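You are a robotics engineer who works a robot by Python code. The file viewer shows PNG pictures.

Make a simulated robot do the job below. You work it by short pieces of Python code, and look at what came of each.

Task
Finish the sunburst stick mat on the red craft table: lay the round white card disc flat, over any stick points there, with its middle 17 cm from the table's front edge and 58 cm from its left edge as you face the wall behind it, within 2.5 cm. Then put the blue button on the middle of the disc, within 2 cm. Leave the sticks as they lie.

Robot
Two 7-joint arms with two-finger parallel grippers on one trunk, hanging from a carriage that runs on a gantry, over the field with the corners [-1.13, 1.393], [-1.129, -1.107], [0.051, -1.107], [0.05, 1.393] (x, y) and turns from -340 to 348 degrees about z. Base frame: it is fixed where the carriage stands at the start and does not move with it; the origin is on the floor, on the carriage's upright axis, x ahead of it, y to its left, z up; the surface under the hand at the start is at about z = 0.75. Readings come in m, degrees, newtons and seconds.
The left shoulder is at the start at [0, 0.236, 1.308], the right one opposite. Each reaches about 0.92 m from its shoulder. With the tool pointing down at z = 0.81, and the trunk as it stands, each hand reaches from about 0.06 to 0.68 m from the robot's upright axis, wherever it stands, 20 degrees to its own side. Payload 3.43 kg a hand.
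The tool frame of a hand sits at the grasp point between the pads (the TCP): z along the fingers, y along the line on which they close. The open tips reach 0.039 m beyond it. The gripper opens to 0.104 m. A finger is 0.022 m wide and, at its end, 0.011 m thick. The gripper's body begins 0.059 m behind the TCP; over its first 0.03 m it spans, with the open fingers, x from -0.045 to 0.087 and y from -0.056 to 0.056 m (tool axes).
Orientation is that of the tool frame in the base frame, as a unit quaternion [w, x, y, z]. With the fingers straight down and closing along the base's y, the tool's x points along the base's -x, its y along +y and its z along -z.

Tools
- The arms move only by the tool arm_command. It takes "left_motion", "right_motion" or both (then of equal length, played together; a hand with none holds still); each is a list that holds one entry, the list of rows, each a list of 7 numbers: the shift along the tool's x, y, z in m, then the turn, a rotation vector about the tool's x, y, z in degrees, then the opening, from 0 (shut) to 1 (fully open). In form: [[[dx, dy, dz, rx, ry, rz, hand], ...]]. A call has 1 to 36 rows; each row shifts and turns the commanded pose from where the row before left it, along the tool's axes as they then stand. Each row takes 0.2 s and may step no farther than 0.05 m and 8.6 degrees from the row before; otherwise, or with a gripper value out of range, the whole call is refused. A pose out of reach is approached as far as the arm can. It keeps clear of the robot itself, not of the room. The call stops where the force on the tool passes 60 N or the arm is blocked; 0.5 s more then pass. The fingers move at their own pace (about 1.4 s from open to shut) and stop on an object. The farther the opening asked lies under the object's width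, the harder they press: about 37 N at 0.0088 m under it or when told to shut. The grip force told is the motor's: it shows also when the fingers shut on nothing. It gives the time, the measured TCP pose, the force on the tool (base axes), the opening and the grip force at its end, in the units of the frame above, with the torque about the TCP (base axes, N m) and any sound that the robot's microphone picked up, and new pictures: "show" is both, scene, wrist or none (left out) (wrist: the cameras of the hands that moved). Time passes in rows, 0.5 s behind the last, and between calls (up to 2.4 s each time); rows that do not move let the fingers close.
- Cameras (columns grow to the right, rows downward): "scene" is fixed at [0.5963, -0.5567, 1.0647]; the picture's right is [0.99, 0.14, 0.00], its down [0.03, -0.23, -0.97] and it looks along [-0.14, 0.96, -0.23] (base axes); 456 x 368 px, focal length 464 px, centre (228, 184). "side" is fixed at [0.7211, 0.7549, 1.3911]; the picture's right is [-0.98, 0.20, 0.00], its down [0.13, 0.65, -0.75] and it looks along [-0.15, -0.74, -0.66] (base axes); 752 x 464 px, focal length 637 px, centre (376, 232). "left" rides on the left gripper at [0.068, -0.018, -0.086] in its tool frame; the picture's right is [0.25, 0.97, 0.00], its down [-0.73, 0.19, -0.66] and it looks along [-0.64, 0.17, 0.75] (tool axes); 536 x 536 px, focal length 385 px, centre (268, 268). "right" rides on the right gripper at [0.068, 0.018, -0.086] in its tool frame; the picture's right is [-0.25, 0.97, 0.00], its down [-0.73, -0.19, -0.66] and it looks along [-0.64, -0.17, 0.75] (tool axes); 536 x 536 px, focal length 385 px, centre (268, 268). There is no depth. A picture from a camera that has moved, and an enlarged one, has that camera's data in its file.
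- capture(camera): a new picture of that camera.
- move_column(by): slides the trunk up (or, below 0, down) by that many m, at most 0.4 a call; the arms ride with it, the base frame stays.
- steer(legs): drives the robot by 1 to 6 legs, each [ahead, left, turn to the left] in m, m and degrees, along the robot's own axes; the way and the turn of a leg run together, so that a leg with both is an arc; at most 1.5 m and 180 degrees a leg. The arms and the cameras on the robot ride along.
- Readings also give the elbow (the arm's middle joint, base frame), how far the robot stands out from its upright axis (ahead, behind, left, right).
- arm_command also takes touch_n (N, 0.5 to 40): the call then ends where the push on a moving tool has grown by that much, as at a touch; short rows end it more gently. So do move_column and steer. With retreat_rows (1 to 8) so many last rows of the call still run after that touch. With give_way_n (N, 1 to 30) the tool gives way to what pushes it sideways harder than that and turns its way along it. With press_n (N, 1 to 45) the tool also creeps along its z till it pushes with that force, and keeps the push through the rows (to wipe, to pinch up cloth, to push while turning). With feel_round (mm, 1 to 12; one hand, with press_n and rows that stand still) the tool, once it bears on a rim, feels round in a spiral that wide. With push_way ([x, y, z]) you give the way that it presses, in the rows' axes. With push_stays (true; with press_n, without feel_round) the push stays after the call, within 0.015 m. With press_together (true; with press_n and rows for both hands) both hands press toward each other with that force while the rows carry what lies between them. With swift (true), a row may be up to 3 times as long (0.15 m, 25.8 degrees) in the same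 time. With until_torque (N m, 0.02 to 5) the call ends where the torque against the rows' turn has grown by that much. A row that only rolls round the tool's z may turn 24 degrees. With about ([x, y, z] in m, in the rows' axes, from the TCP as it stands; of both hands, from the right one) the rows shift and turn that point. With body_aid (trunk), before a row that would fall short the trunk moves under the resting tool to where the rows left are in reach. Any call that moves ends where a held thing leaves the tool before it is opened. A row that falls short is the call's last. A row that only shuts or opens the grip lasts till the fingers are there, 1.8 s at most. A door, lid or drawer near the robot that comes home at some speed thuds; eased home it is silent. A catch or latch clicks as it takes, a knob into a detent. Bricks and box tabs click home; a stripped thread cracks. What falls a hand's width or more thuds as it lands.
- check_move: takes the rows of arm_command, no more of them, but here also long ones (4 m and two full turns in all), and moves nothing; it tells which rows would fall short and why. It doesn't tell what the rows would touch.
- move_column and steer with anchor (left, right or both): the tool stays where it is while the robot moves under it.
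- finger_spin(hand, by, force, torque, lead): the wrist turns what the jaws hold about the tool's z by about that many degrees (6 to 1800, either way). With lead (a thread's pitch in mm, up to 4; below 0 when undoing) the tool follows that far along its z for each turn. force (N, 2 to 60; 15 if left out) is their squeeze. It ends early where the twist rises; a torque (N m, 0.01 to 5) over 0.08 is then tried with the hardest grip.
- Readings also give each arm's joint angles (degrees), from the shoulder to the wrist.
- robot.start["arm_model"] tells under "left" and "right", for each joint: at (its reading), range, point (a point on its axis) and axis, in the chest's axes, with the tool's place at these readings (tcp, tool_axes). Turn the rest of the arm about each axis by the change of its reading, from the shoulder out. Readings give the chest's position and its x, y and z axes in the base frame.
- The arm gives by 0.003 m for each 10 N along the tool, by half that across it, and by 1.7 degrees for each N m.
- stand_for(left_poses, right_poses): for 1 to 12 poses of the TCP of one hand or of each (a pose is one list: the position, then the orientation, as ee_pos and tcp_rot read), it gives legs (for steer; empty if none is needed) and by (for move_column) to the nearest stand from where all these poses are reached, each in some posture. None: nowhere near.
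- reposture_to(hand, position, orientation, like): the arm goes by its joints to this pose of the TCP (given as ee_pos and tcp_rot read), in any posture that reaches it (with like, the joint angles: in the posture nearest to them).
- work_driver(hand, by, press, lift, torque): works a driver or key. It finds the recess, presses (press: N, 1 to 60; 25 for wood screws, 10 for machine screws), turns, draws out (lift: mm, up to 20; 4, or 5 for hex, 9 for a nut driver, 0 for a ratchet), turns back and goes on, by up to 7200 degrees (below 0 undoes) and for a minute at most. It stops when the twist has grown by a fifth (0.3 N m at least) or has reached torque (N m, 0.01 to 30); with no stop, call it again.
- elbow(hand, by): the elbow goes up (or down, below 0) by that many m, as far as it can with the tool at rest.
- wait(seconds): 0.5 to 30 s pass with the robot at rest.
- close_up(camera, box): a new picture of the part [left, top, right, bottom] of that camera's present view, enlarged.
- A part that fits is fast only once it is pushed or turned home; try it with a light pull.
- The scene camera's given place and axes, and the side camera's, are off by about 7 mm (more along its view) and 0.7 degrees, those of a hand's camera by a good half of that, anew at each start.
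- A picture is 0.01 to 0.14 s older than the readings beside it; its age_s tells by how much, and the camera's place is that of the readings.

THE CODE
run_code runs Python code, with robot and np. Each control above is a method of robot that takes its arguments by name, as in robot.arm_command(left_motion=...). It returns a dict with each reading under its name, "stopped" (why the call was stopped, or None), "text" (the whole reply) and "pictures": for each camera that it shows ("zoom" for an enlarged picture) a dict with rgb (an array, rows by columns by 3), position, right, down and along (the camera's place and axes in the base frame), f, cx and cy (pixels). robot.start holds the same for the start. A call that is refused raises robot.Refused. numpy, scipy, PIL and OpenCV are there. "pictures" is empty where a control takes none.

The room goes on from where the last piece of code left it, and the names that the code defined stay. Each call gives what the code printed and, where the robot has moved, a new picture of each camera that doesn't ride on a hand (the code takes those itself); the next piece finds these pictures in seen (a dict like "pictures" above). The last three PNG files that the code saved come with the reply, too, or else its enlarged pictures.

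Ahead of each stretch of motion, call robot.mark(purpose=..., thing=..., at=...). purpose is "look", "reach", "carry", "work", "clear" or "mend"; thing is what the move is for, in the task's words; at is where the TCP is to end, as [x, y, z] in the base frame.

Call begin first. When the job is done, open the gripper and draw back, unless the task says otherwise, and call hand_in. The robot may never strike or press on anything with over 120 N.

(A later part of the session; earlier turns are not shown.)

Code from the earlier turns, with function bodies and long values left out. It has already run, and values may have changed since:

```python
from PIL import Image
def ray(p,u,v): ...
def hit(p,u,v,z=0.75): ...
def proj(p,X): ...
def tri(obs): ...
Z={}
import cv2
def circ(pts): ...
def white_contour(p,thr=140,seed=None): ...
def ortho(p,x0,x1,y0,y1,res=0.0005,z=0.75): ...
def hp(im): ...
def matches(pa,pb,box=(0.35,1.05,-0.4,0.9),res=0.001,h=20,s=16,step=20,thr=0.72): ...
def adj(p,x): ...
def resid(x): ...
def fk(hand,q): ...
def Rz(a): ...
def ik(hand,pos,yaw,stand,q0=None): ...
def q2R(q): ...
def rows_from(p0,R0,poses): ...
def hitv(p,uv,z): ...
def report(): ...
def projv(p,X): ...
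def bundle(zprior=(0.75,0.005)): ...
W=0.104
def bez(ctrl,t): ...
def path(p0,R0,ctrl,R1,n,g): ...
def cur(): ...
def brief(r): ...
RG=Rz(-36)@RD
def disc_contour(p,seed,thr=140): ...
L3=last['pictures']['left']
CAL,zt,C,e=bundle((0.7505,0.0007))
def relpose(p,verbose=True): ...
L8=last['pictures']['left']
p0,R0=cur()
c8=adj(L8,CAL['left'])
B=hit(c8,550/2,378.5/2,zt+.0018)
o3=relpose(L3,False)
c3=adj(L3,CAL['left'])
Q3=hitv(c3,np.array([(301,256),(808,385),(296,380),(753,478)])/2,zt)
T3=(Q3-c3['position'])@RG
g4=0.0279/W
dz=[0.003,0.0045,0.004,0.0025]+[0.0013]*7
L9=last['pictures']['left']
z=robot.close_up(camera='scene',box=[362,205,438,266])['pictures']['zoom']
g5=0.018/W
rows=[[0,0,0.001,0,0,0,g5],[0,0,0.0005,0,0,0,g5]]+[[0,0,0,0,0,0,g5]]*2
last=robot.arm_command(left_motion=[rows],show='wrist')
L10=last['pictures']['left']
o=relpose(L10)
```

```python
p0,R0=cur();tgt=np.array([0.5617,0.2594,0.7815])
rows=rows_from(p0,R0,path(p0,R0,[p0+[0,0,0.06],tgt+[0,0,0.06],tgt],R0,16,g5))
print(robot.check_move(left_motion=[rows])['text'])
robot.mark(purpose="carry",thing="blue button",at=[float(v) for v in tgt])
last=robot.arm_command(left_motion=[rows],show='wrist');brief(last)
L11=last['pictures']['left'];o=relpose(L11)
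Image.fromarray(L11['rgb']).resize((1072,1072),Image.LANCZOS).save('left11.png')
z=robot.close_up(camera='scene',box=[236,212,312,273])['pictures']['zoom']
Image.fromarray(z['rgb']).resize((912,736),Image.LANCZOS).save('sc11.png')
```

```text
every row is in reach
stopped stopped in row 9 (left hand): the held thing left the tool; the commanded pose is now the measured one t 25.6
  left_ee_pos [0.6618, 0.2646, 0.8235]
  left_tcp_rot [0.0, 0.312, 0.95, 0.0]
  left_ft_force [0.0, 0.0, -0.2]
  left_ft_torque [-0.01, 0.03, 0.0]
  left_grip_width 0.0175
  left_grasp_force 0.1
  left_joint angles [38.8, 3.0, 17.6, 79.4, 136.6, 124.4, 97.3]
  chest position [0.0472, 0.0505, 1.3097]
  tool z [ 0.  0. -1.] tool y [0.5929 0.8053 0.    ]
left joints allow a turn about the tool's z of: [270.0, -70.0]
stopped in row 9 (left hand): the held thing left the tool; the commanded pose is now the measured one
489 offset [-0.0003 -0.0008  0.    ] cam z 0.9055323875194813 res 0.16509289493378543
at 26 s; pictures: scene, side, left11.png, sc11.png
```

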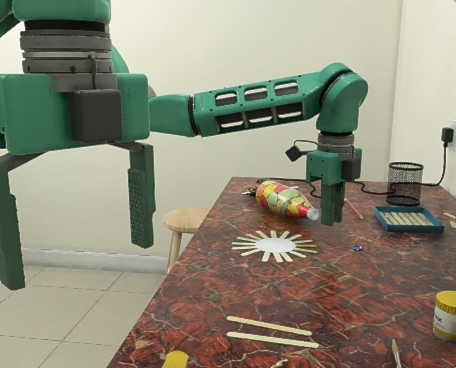

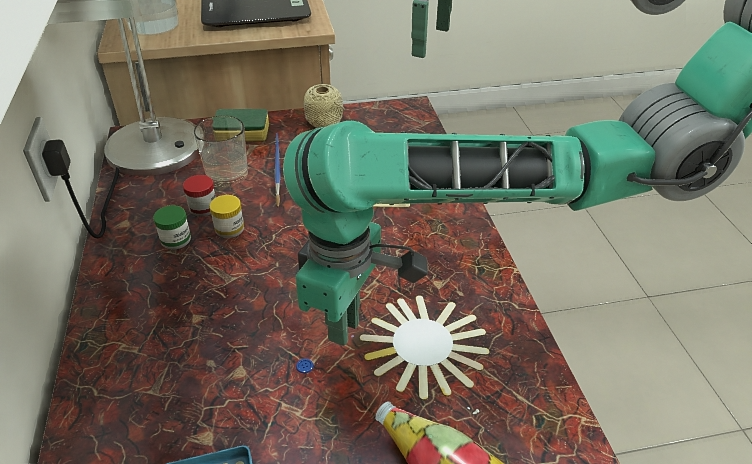

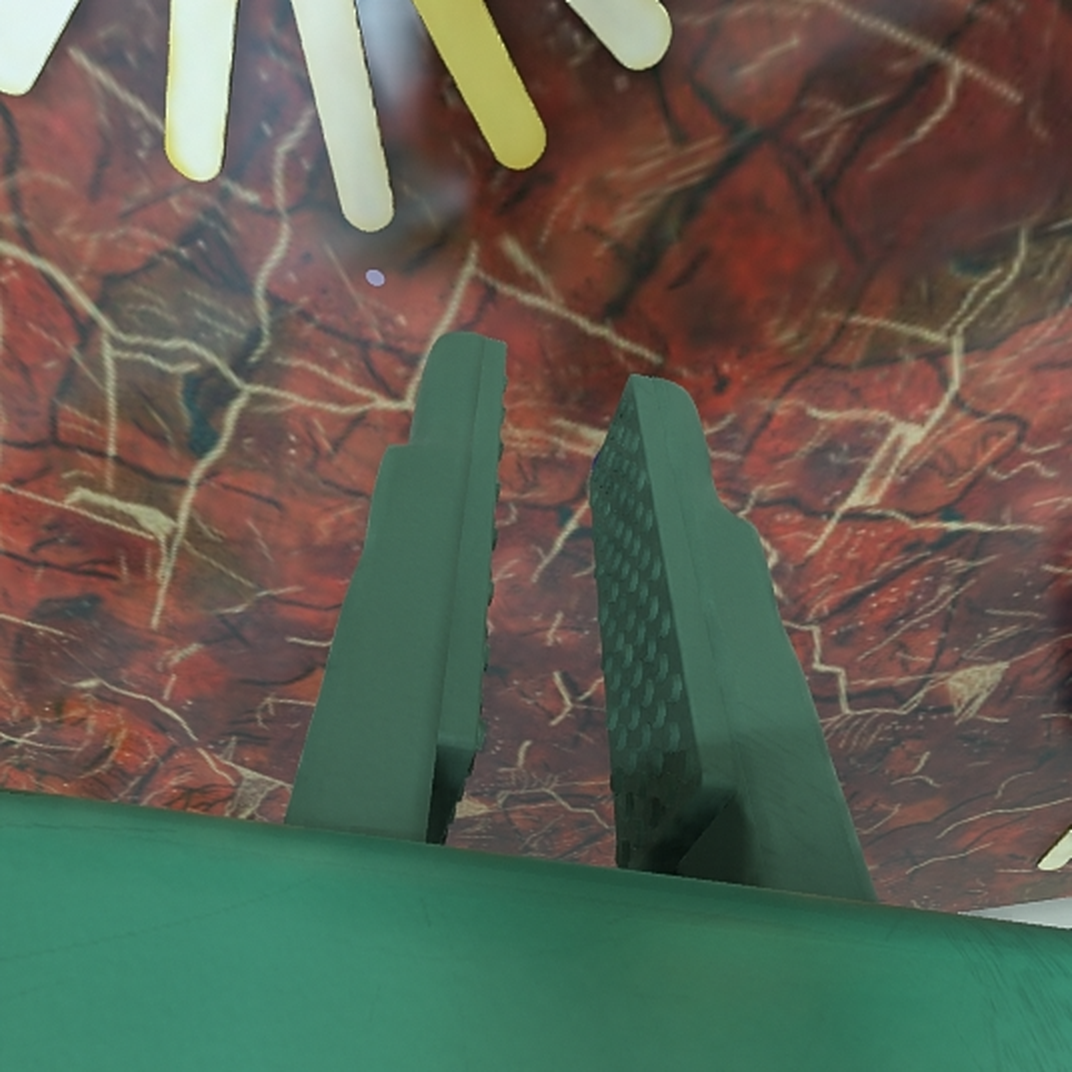

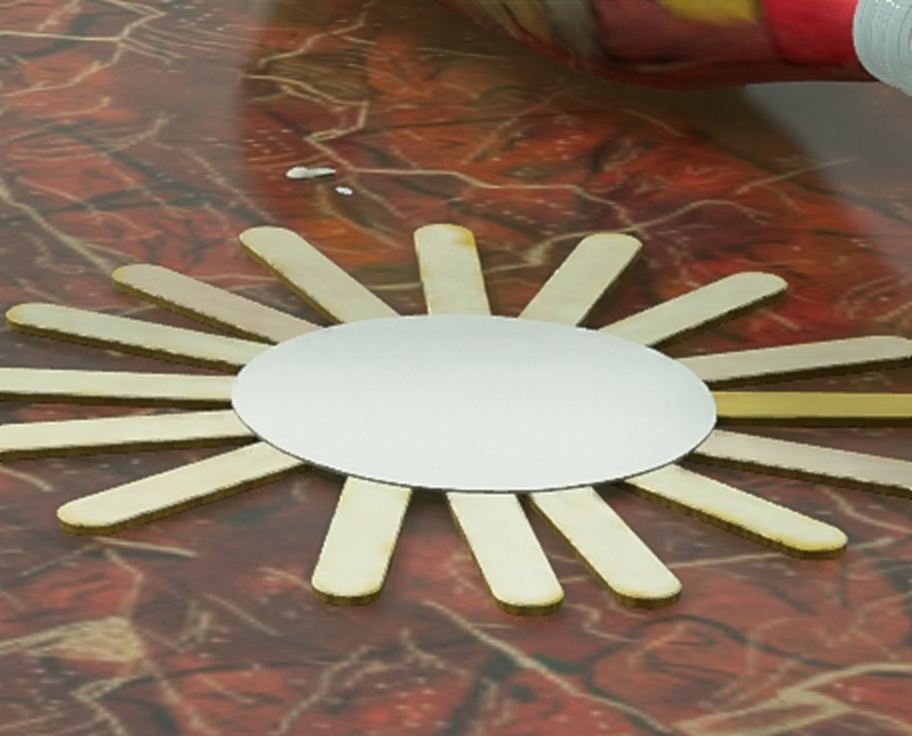

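```python
za=robot.close_up(camera='side',box=[274,343,336,389])['pictures']['zoom']
zb=robot.close_up(camera='scene',box=[320,215,382,265])['pictures']['zoom']
def blue_contour(p):
    im=p['rgb'].astype(int)
    m=((im[...,2]>im[...,0]+25)&(im[...,2]>im[...,1]+18)).astype(np.uint8)
    m=cv2.morphologyEx(m,cv2.MORPH_CLOSE,np.ones((3,3)))
    cs,_=cv2.findContours(m,cv2.RETR_EXTERNAL,cv2.CHAIN_APPROX_NONE)
    return max(cs,key=cv2.contourArea)[:,0,:].astype(float)+0.5
print('old side',circ(hitv(adj(Z['si_btn'],CAL['side']),blue_contour(Z['si_btn']),zt+.0018)))
print('old hand',circ(hitv(c8,blue_contour(L8),zt+.0018)))
print('side',circ(hitv(adj(za,CAL['side']),blue_contour(za),zt+.0018)))
print('scene',circ(hitv(adj(zb,CAL['scene']),blue_contour(zb),zt+.0018)))
c10=adj(L10,CAL['left']);c10['position']=c10['position']+relpose(L10,False)
b=circ(hitv(c10,blue_contour(L10),zt+.0018));print(b)
Q=hitv(c10,np.array([(497,338),(640,376),(597,480)])/2,zt);print((Q-np.r_[b[0],zt])@RG)
```

```text
old side (array([0.7847, 0.2768]), np.float64(0.010918429569636028), np.float64(0.00017993952831393508))
old hand (array([0.7847, 0.277 ]), np.float64(0.010753580425876498), np.float64(0.0002548244209983062))
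side (array([0.7091, 0.2693]), np.float64(0.010885037038583853), np.float64(0.0001803725675849145))
scene (array([0.7092, 0.2703]), np.float64(0.011903625713220302), np.float64(0.000727879512302307))
(array([0.7852, 0.2779]), np.float64(0.010361174169852012), np.float64(0.0007726151308245239))
[[ 0.009  -0.0118  0.    ]
 [ 0.0084  0.0108  0.    ]
 [-0.0122  0.0104  0.    ]]
at 26 s; pictures: 063_zoom.png, 064_zoom.png
```

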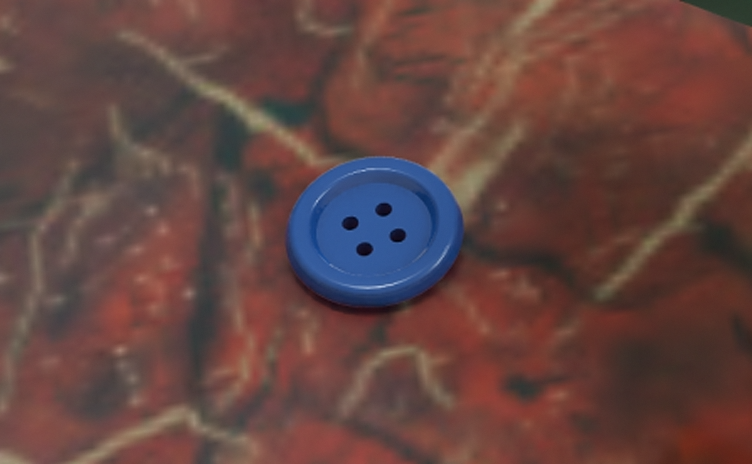

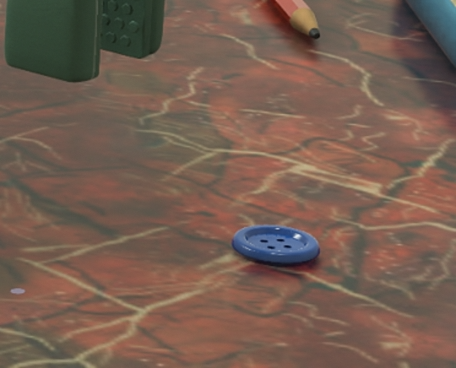

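```python
p0,R0=cur();tgt=np.array([0.711,0.2687,0.788]);g4=0.029/W
robot.mark(purpose="mend",thing="blue button",at=[0.711,0.2687,0.776])
rows=rows_from(p0,R0,path(p0,R0,[[tgt[0],tgt[1],0.822],tgt],R0,7,g4))
last=robot.arm_command(left_motion=[rows],show='wrist');brief(last)
def btn_err(p,w):
    c=adj(p,CAL['left']);c['position']=c['position']+relpose(p)
    b=circ(hitv(c,blue_contour(p),zt+.0018))
    R=q2R(last['left_tcp_rot'])
    d=(np.r_[b[0],zt]-c['position'])@R
    return d-np.array([-0.0632,0.0186,0.1071+0.17*(w-0.0271)]),b
L12=last['pictures']['left'];err,b=btn_err(L12,0.029);print(err,b)
if last['stopped'] is None and np.abs(err[:2]).max()<0.005 and 0.008<err[2]<0.017 and b[2]<0.0008:
    a=(err[2]-0.003)/3
    rows=[[float(err[0]/2),float(err[1]/2),float(a),0,0,0,g4]]*2+[[0,0,float(a),0,0,0,g4]]+[[0,0,0.0013,0,0,0,g4]]*6
    last=robot.arm_command(left_motion=[rows],touch_n=3,show='wrist');brief(last)
    L13=last['pictures']['left'];print(btn_err(L13,0.029))
Image.fromarray(last['pictures']['left']['rgb']).resize((1072,1072),Image.LANCZOS).save('left13.png')
```

```text
stopped None t 27.4
  left_ee_pos [0.7092, 0.2703, 0.7878]
  left_tcp_rot [0.0, 0.311, 0.95, -0.002]
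  left_ft_force [-0.2, -0.4, 0.2]
  left_ft_torque [0.01, 0.0, -0.02]
  left_grip_width 0.0287
  left_grasp_force 0.1
  left_joint angles [39.0, 15.4, 11.2, 65.6, 143.1, 112.8, 103.6]
  chest position [0.0467, 0.0504, 1.3097]
  tool z [-0.0012 -0.0038 -1.    ] tool y [ 0.5914  0.8064 -0.0038]
left joints allow a turn about the tool's z of: [280.0, -70.0]
221 offset [-0.0003 -0.0008 -0.0007] cam z 0.869316379844767 res 0.1984993258477008
[-0.0027  0.001   0.0112] (array([0.7092, 0.2695]), np.float64(0.010642754954106761), np.float64(0.00022504889315595766))
stopped stopped in row 9 (left hand): the force on the tool changed by as much as was asked; the commanded pose now lies on the row's line, as far along as the tool got t 29.6
  left_ee_pos [0.7117, 0.2683, 0.7758]
  left_tcp_rot [0.0, 0.311, 0.95, -0.001]
  left_ft_force [-0.1, 0.1, 0.4]
  left_ft_torque [0.03, -0.01, 0.0]
  left_grip_width 0.0287
  left_grasp_force 0.1
  left_joint angles [38.8, 16.8, 9.8, 63.5, 144.6, 109.8, 105.3]
  chest position [0.0467, 0.0505, 1.3097]
  tool z [-0.0006 -0.0019 -1.    ] tool y [ 0.5914  0.8064 -0.0019]
left joints allow a turn about the tool's z of: [280.0, -60.0]
stopped in row 9 (left hand): the force on the tool changed by as much as was asked; the commanded pose now lies on the row's line, as far along as the tool got
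156 offset [ 0.0004 -0.0009 -0.0004] cam z 0.857694739508708 res 0.20547795562794735
(array([ 0.001 ,  0.    , -0.0005]), (array([0.7093, 0.2695]), np.float64(0.010656268739448409), np.float64(0.0002713719065879161)))
at 30 s; pictures: scene, side, left13.png
```

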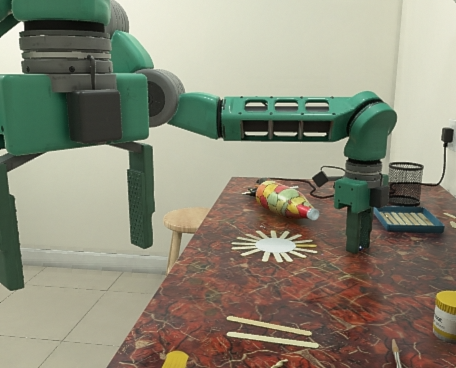

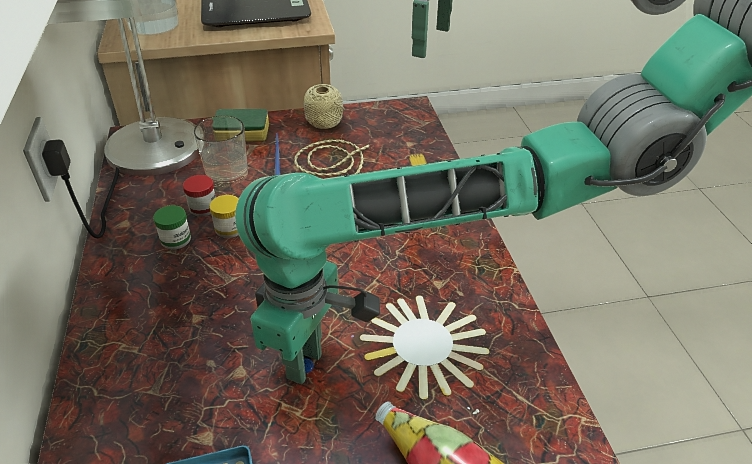

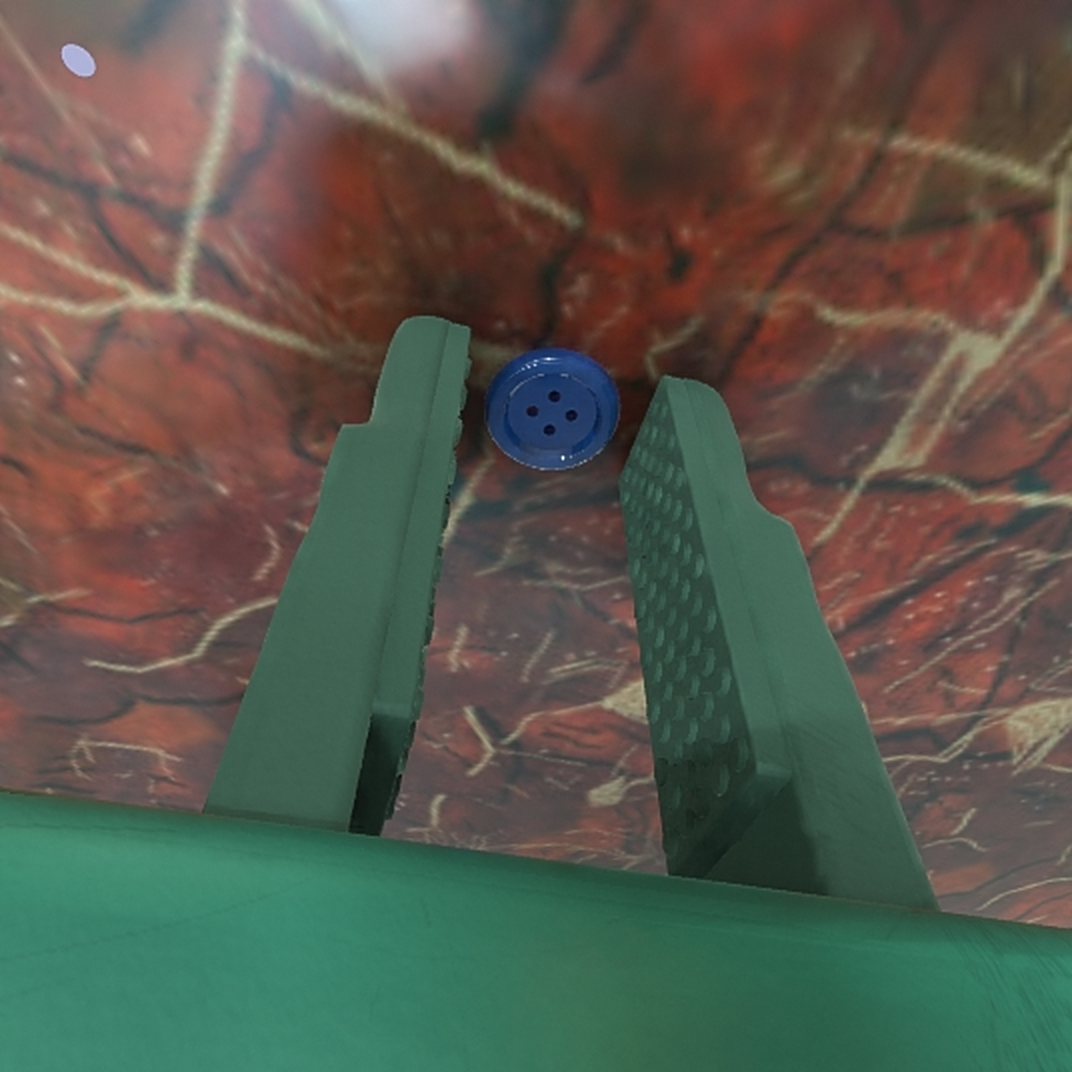

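```python
g5=0.0165/W
robot.mark(purpose="mend",thing="blue button",at=[0.7117,0.2683,0.787])
rows=[[0,0,0.0012,0,0,0,g5],[0,0,0.0012,0,0,0,g5]]+[[0,0,0,0,0,0,g5]]*2
last=robot.arm_command(left_motion=[rows],show='wrist');brief(last)
L14=last['pictures']['left'];relpose(L14)
a=robot.close_up(camera='left',box=[225,155,325,255])['pictures']['zoom']
if last['left_grip_width']>0.019:
    last=robot.arm_command(left_motion=[[[0,0,-d,0,0,0,g5] for d in (0.002,0.004,0.005,0.003)]],show='wrist');brief(last)
    L15=last['pictures']['left'];relpose(L15)
b=robot.close_up(camera='left',box=[225,155,325,255])['pictures']['zoom']
print(cv2.fitEllipse(blue_contour(a).astype(np.float32)),cv2.fitEllipse(blue_contour(b).astype(np.float32)))
Image.fromarray(np.hstack([a['rgb'],b['rgb']])).save('hold.png')
```

```text
stopped None t 30.6
  left_ee_pos [0.7121, 0.27, 0.7749]
  left_tcp_rot [0.0, 0.311, 0.95, -0.001]
  left_ft_force [0.6, 0.5, 2.9]
  left_ft_torque [0.03, 0.02, 0.0]
  left_grip_width 0.0217
  left_grasp_force 14.8
  left_joint angles [38.9, 17.0, 9.6, 63.3, 144.8, 109.5, 105.4]
  chest position [0.0468, 0.0504, 1.3097]
  tool z [-0.0006 -0.0019 -1.    ] tool y [ 0.5914  0.8064 -0.0019]
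left joints allow a turn about the tool's z of: [280.0, -60.0]
152 offset [-0.0015 -0.0004 -0.0004] cam z 0.8560408737742047 res 0.2270116935960964
stopped None t 31.8
  left_ee_pos [0.7127, 0.2688, 0.7863]
  left_tcp_rot [0.0, 0.311, 0.95, -0.001]
  left_ft_force [-0.1, 0.7, -0.2]
  left_ft_torque [-0.01, 0.02, -0.02]
  left_grip_width 0.0217
  left_grasp_force 14.6
  left_joint angles [38.8, 16.2, 10.8, 64.7, 143.5, 112.1, 104.1]
  chest position [0.0468, 0.0505, 1.3097]
  tool z [-0.0006 -0.0019 -1.    ] tool y [ 0.5914  0.8064 -0.0019]
left joints allow a turn about the tool's z of: [280.0, -60.0]
219 offset [-0.0015 -0.0008  0.0003] cam z 0.8684984420734337 res 0.16566018854841102
((278.1431884765625, 278.1546936035156), (326.94061279296875, 343.1511535644531), 69.3780288696289) ((278.3145446777344, 277.9911193847656), (326.48687744140625, 342.5919189453125), 67.51935577392578)
at 32 s; pictures: scene, side, hold.png
```

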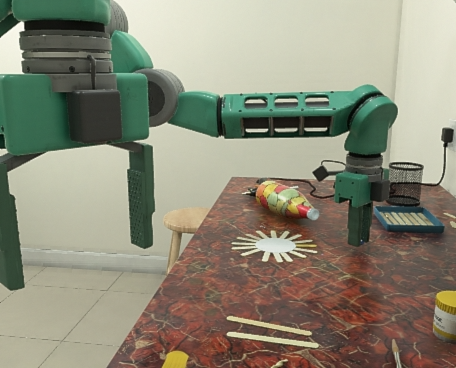

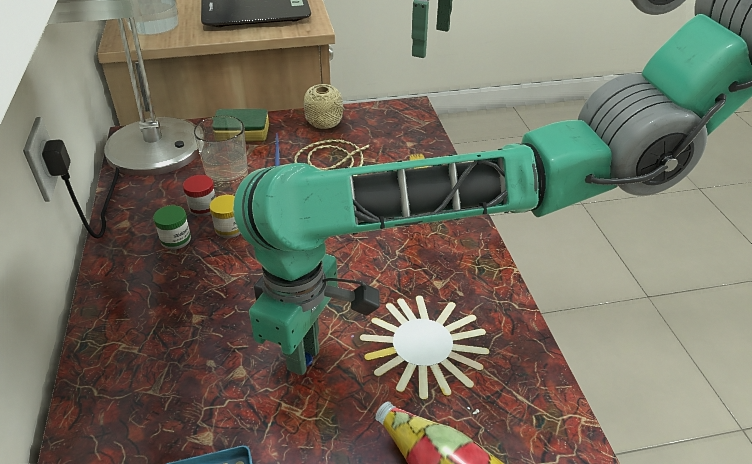

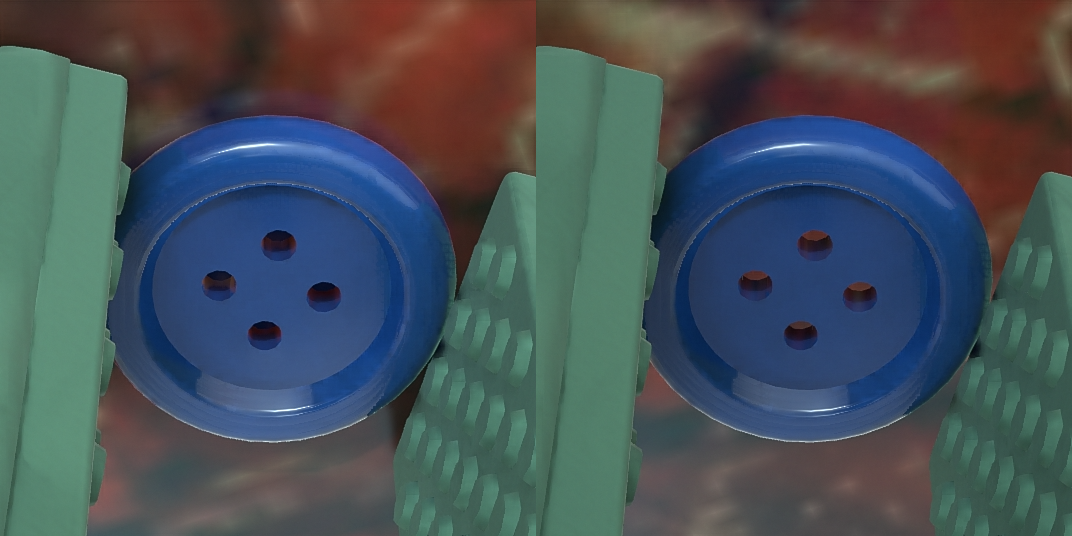

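```python
p0,R0=cur();tgt=p0+[-0.152,-0.008,-0.0072]
rows=rows_from(p0,R0,path(p0,R0,[p0+[-0.05,-0.003,0.008],tgt+[0,0,0.016],tgt+[0,0,0.012],tgt],R0,14,g5))
robot.mark(purpose="carry",thing="blue button",at=[float(v) for v in tgt])
last=robot.arm_command(left_motion=[rows],show='wrist');brief(last)
L16=last['pictures']['left'];o=relpose(L16)
Image.fromarray(L16['rgb']).resize((1072,1072),Image.LANCZOS).save('left16.png')
z=robot.close_up(camera='scene',box=[236,212,312,273])['pictures']['zoom']
Image.fromarray(z['rgb']).resize((912,736),Image.LANCZOS).save('sc16.png')
```

```text
stopped None t 35.1
  left_ee_pos [0.5598, 0.262, 0.7805]
  left_tcp_rot [0.0, 0.311, 0.95, -0.001]
  left_ft_force [-1.2, -0.3, -0.5]
  left_ft_torque [0.0, 0.0, -0.03]
  left_grip_width 0.0217
  left_grasp_force 14.5
  left_joint angles [38.8, -15.4, 16.8, 94.5, 140.2, 118.3, 100.8]
  chest position [0.0468, 0.0505, 1.3097]
  tool z [-0.0006 -0.0019 -1.    ] tool y [ 0.5914  0.8064 -0.0019]
left joints allow a turn about the tool's z of: [270.0, -70.0]
90 offset [-0.0007 -0.0006 -0.0002] cam z 0.8617067311428092 res 0.18006895802930023
at 35 s; pictures: scene, side, left16.png, sc16.png
```

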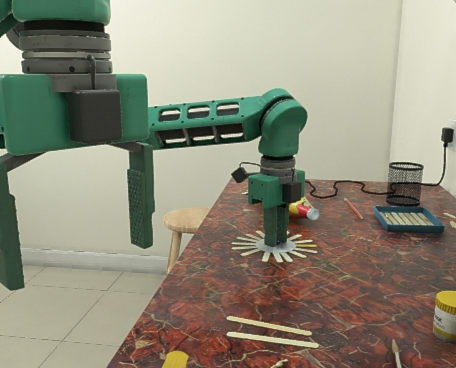

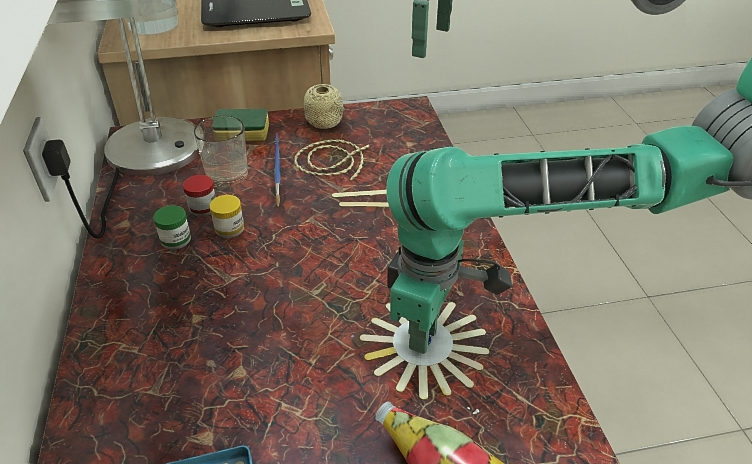

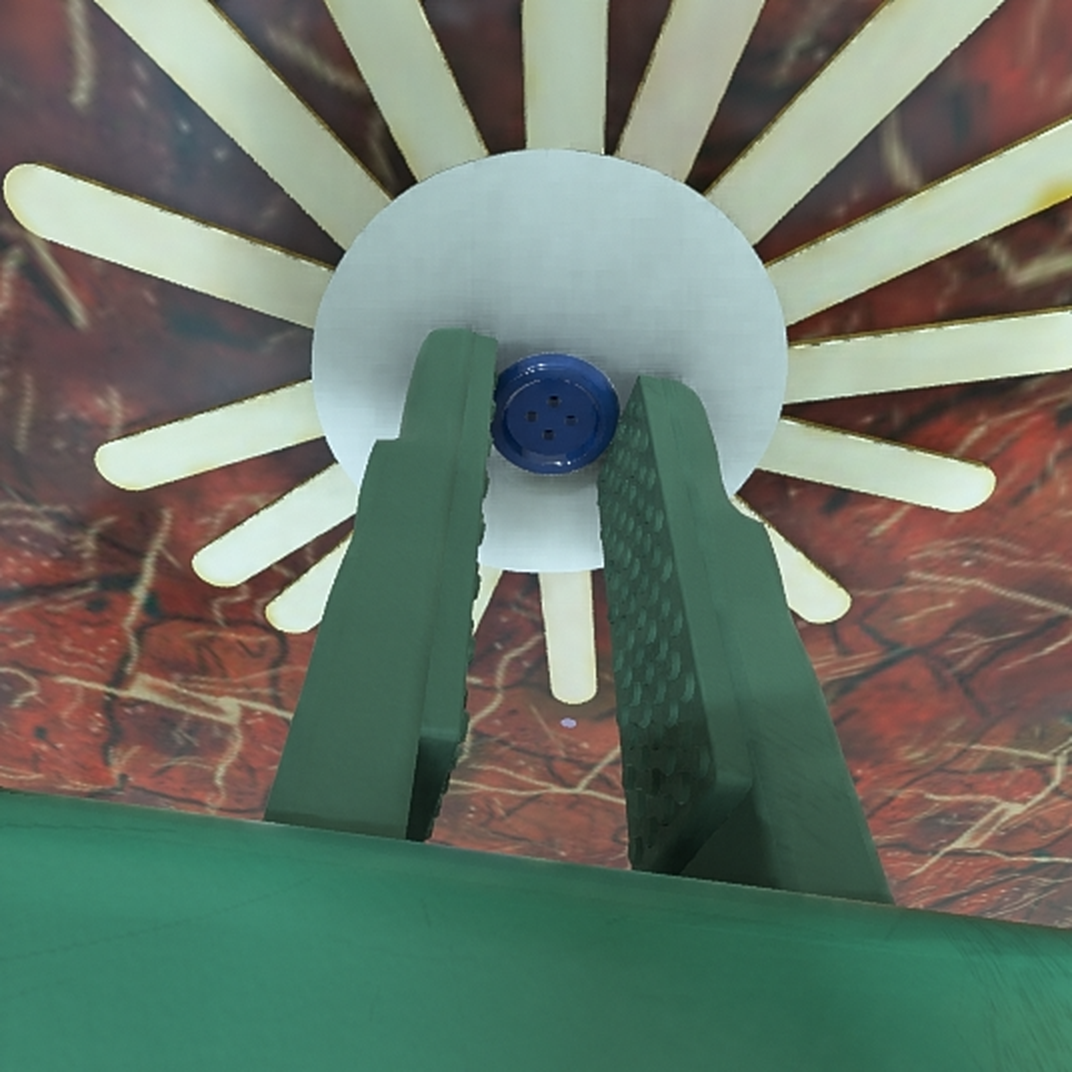

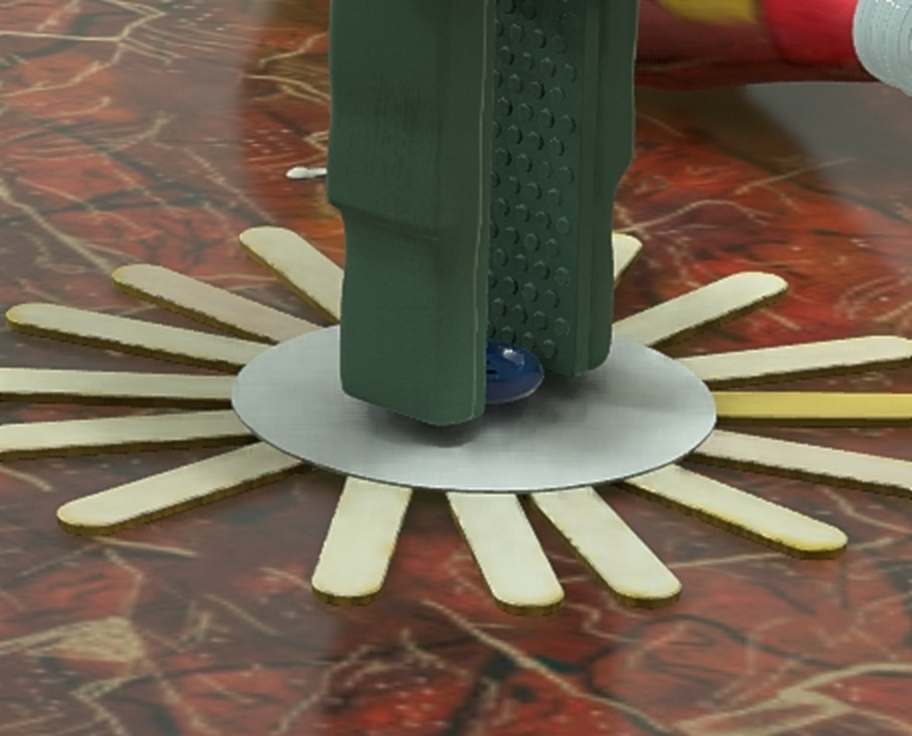

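```python
p0,R0=cur();g6=0.027/W;tgt=np.array([0.45,0.25,0.95])
robot.mark(purpose="clear",thing="blue button",at=[float(v) for v in tgt])
p1=p0+[0,0,-0.0012]
poses=[(p1,R0,g5),(p1,R0,g6),(p1,R0,g6)]+path(p1,R0,[p1+[0,0,0.12],tgt],R0,11,[g6]*3+[1.0]*8)
rows=rows_from(p0,R0,poses)
rows[1][:6]=[0]*6;rows[2][:6]=[0]*6
last=robot.arm_command(left_motion=[rows],show='wrist');brief(last)
L17=last['pictures']['left']
zs_=robot.close_up(camera='side',box=[335,288,515,404])['pictures']['zoom']
zc_=robot.close_up(camera='scene',box=[236,212,312,273])['pictures']['zoom']
Image.fromarray(np.vstack([Z['si_ring0']['rgb'],zs_['rgb']])).save('before_after.png')
Image.fromarray(zc_['rgb']).resize((912,736),Image.LANCZOS).save('sc17.png')
cs=adj(zs_,CAL['side'])
bt=circ(hitv(cs,blue_contour(zs_),zt+.0046));print('button',bt)
im=zs_['rgb'].astype(int);m=((im.min(2)>140)&(im[...,2]>im[...,0]-8)).astype(np.uint8)
m=cv2.morphologyEx(m,cv2.MORPH_OPEN,np.ones((5,5)))
c=max(cv2.findContours(m,cv2.RETR_EXTERNAL,cv2.CHAIN_APPROX_NONE)[0],key=cv2.contourArea)[:,0,:]+0.5
d=circ(hitv(cs,c,zt+.0028));print('disc',d)
print('from front',d[0][0]-0.3902,'from left',0.8395-d[0][1],'button off',np.linalg.norm(bt[0]-d[0]))
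```

```text
stopped None t 38.8
  left_ee_pos [0.4516, 0.2491, 0.9511]
  left_tcp_rot [0.001, 0.311, 0.95, -0.001]
  left_ft_force [0.9, -0.5, -0.3]
  left_ft_torque [0.02, 0.01, -0.01]
  left_grip_width 0.1039
  left_grasp_force 0.0
  left_joint angles [37.6, -47.6, 45.0, 117.5, 115.4, 153.5, 77.2]
  chest position [0.0458, 0.05, 1.313]
  tool z [ 0.0013 -0.0025 -1.    ] tool y [ 0.5914  0.8064 -0.0013]
left joints allow a turn about the tool's z of: [260.0, -100.0]
button (array([0.557 , 0.2614]), np.float64(0.010870179696232952), np.float64(0.000219702156036817))
disc (array([0.5576, 0.261 ]), np.float64(0.037783112363584274), np.float64(0.000151974586069146))
from front 0.16738764517099658 from left 0.5784623990609705 button off 0.0006513486002014425
at 39 s; pictures: scene, side, before_after.png, sc17.png
```

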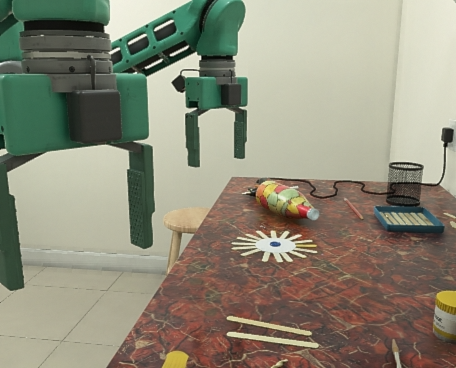

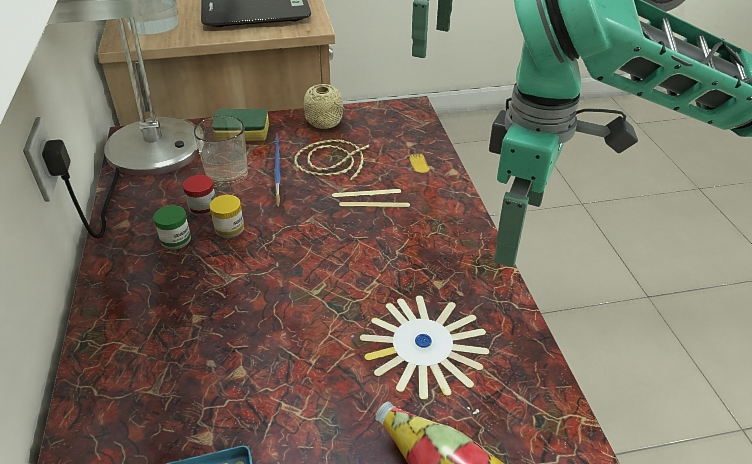

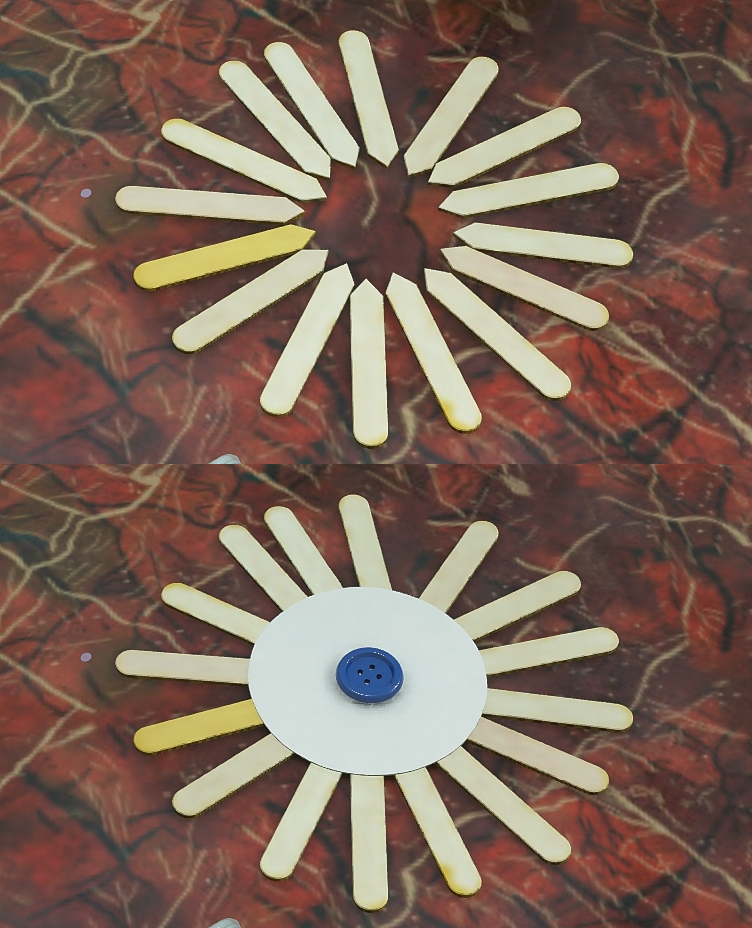

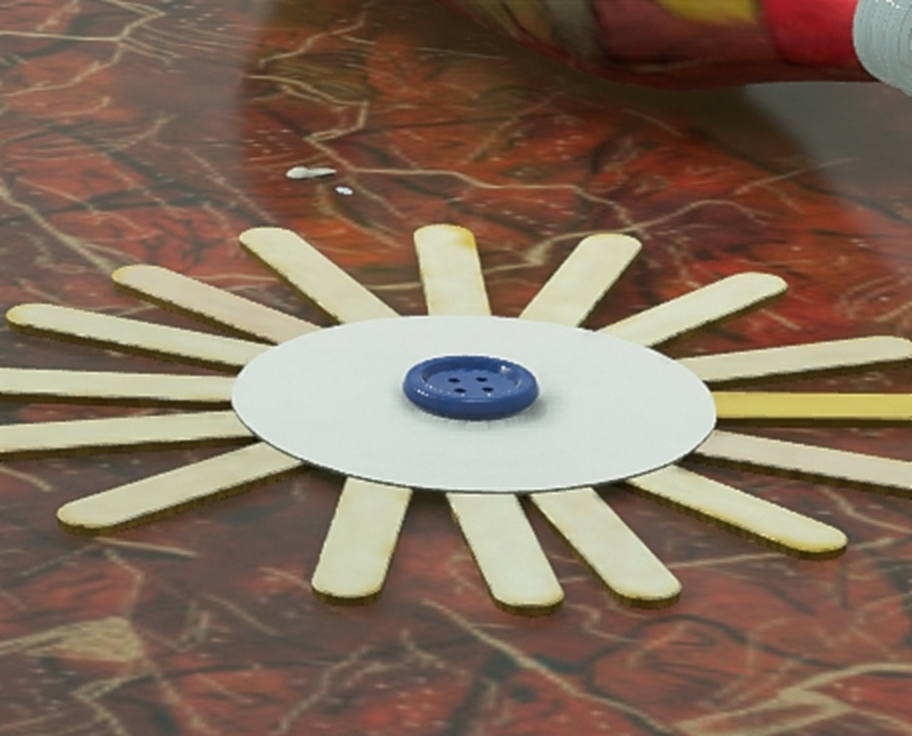

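Request:
hand_in()

```text
Handed in.
```

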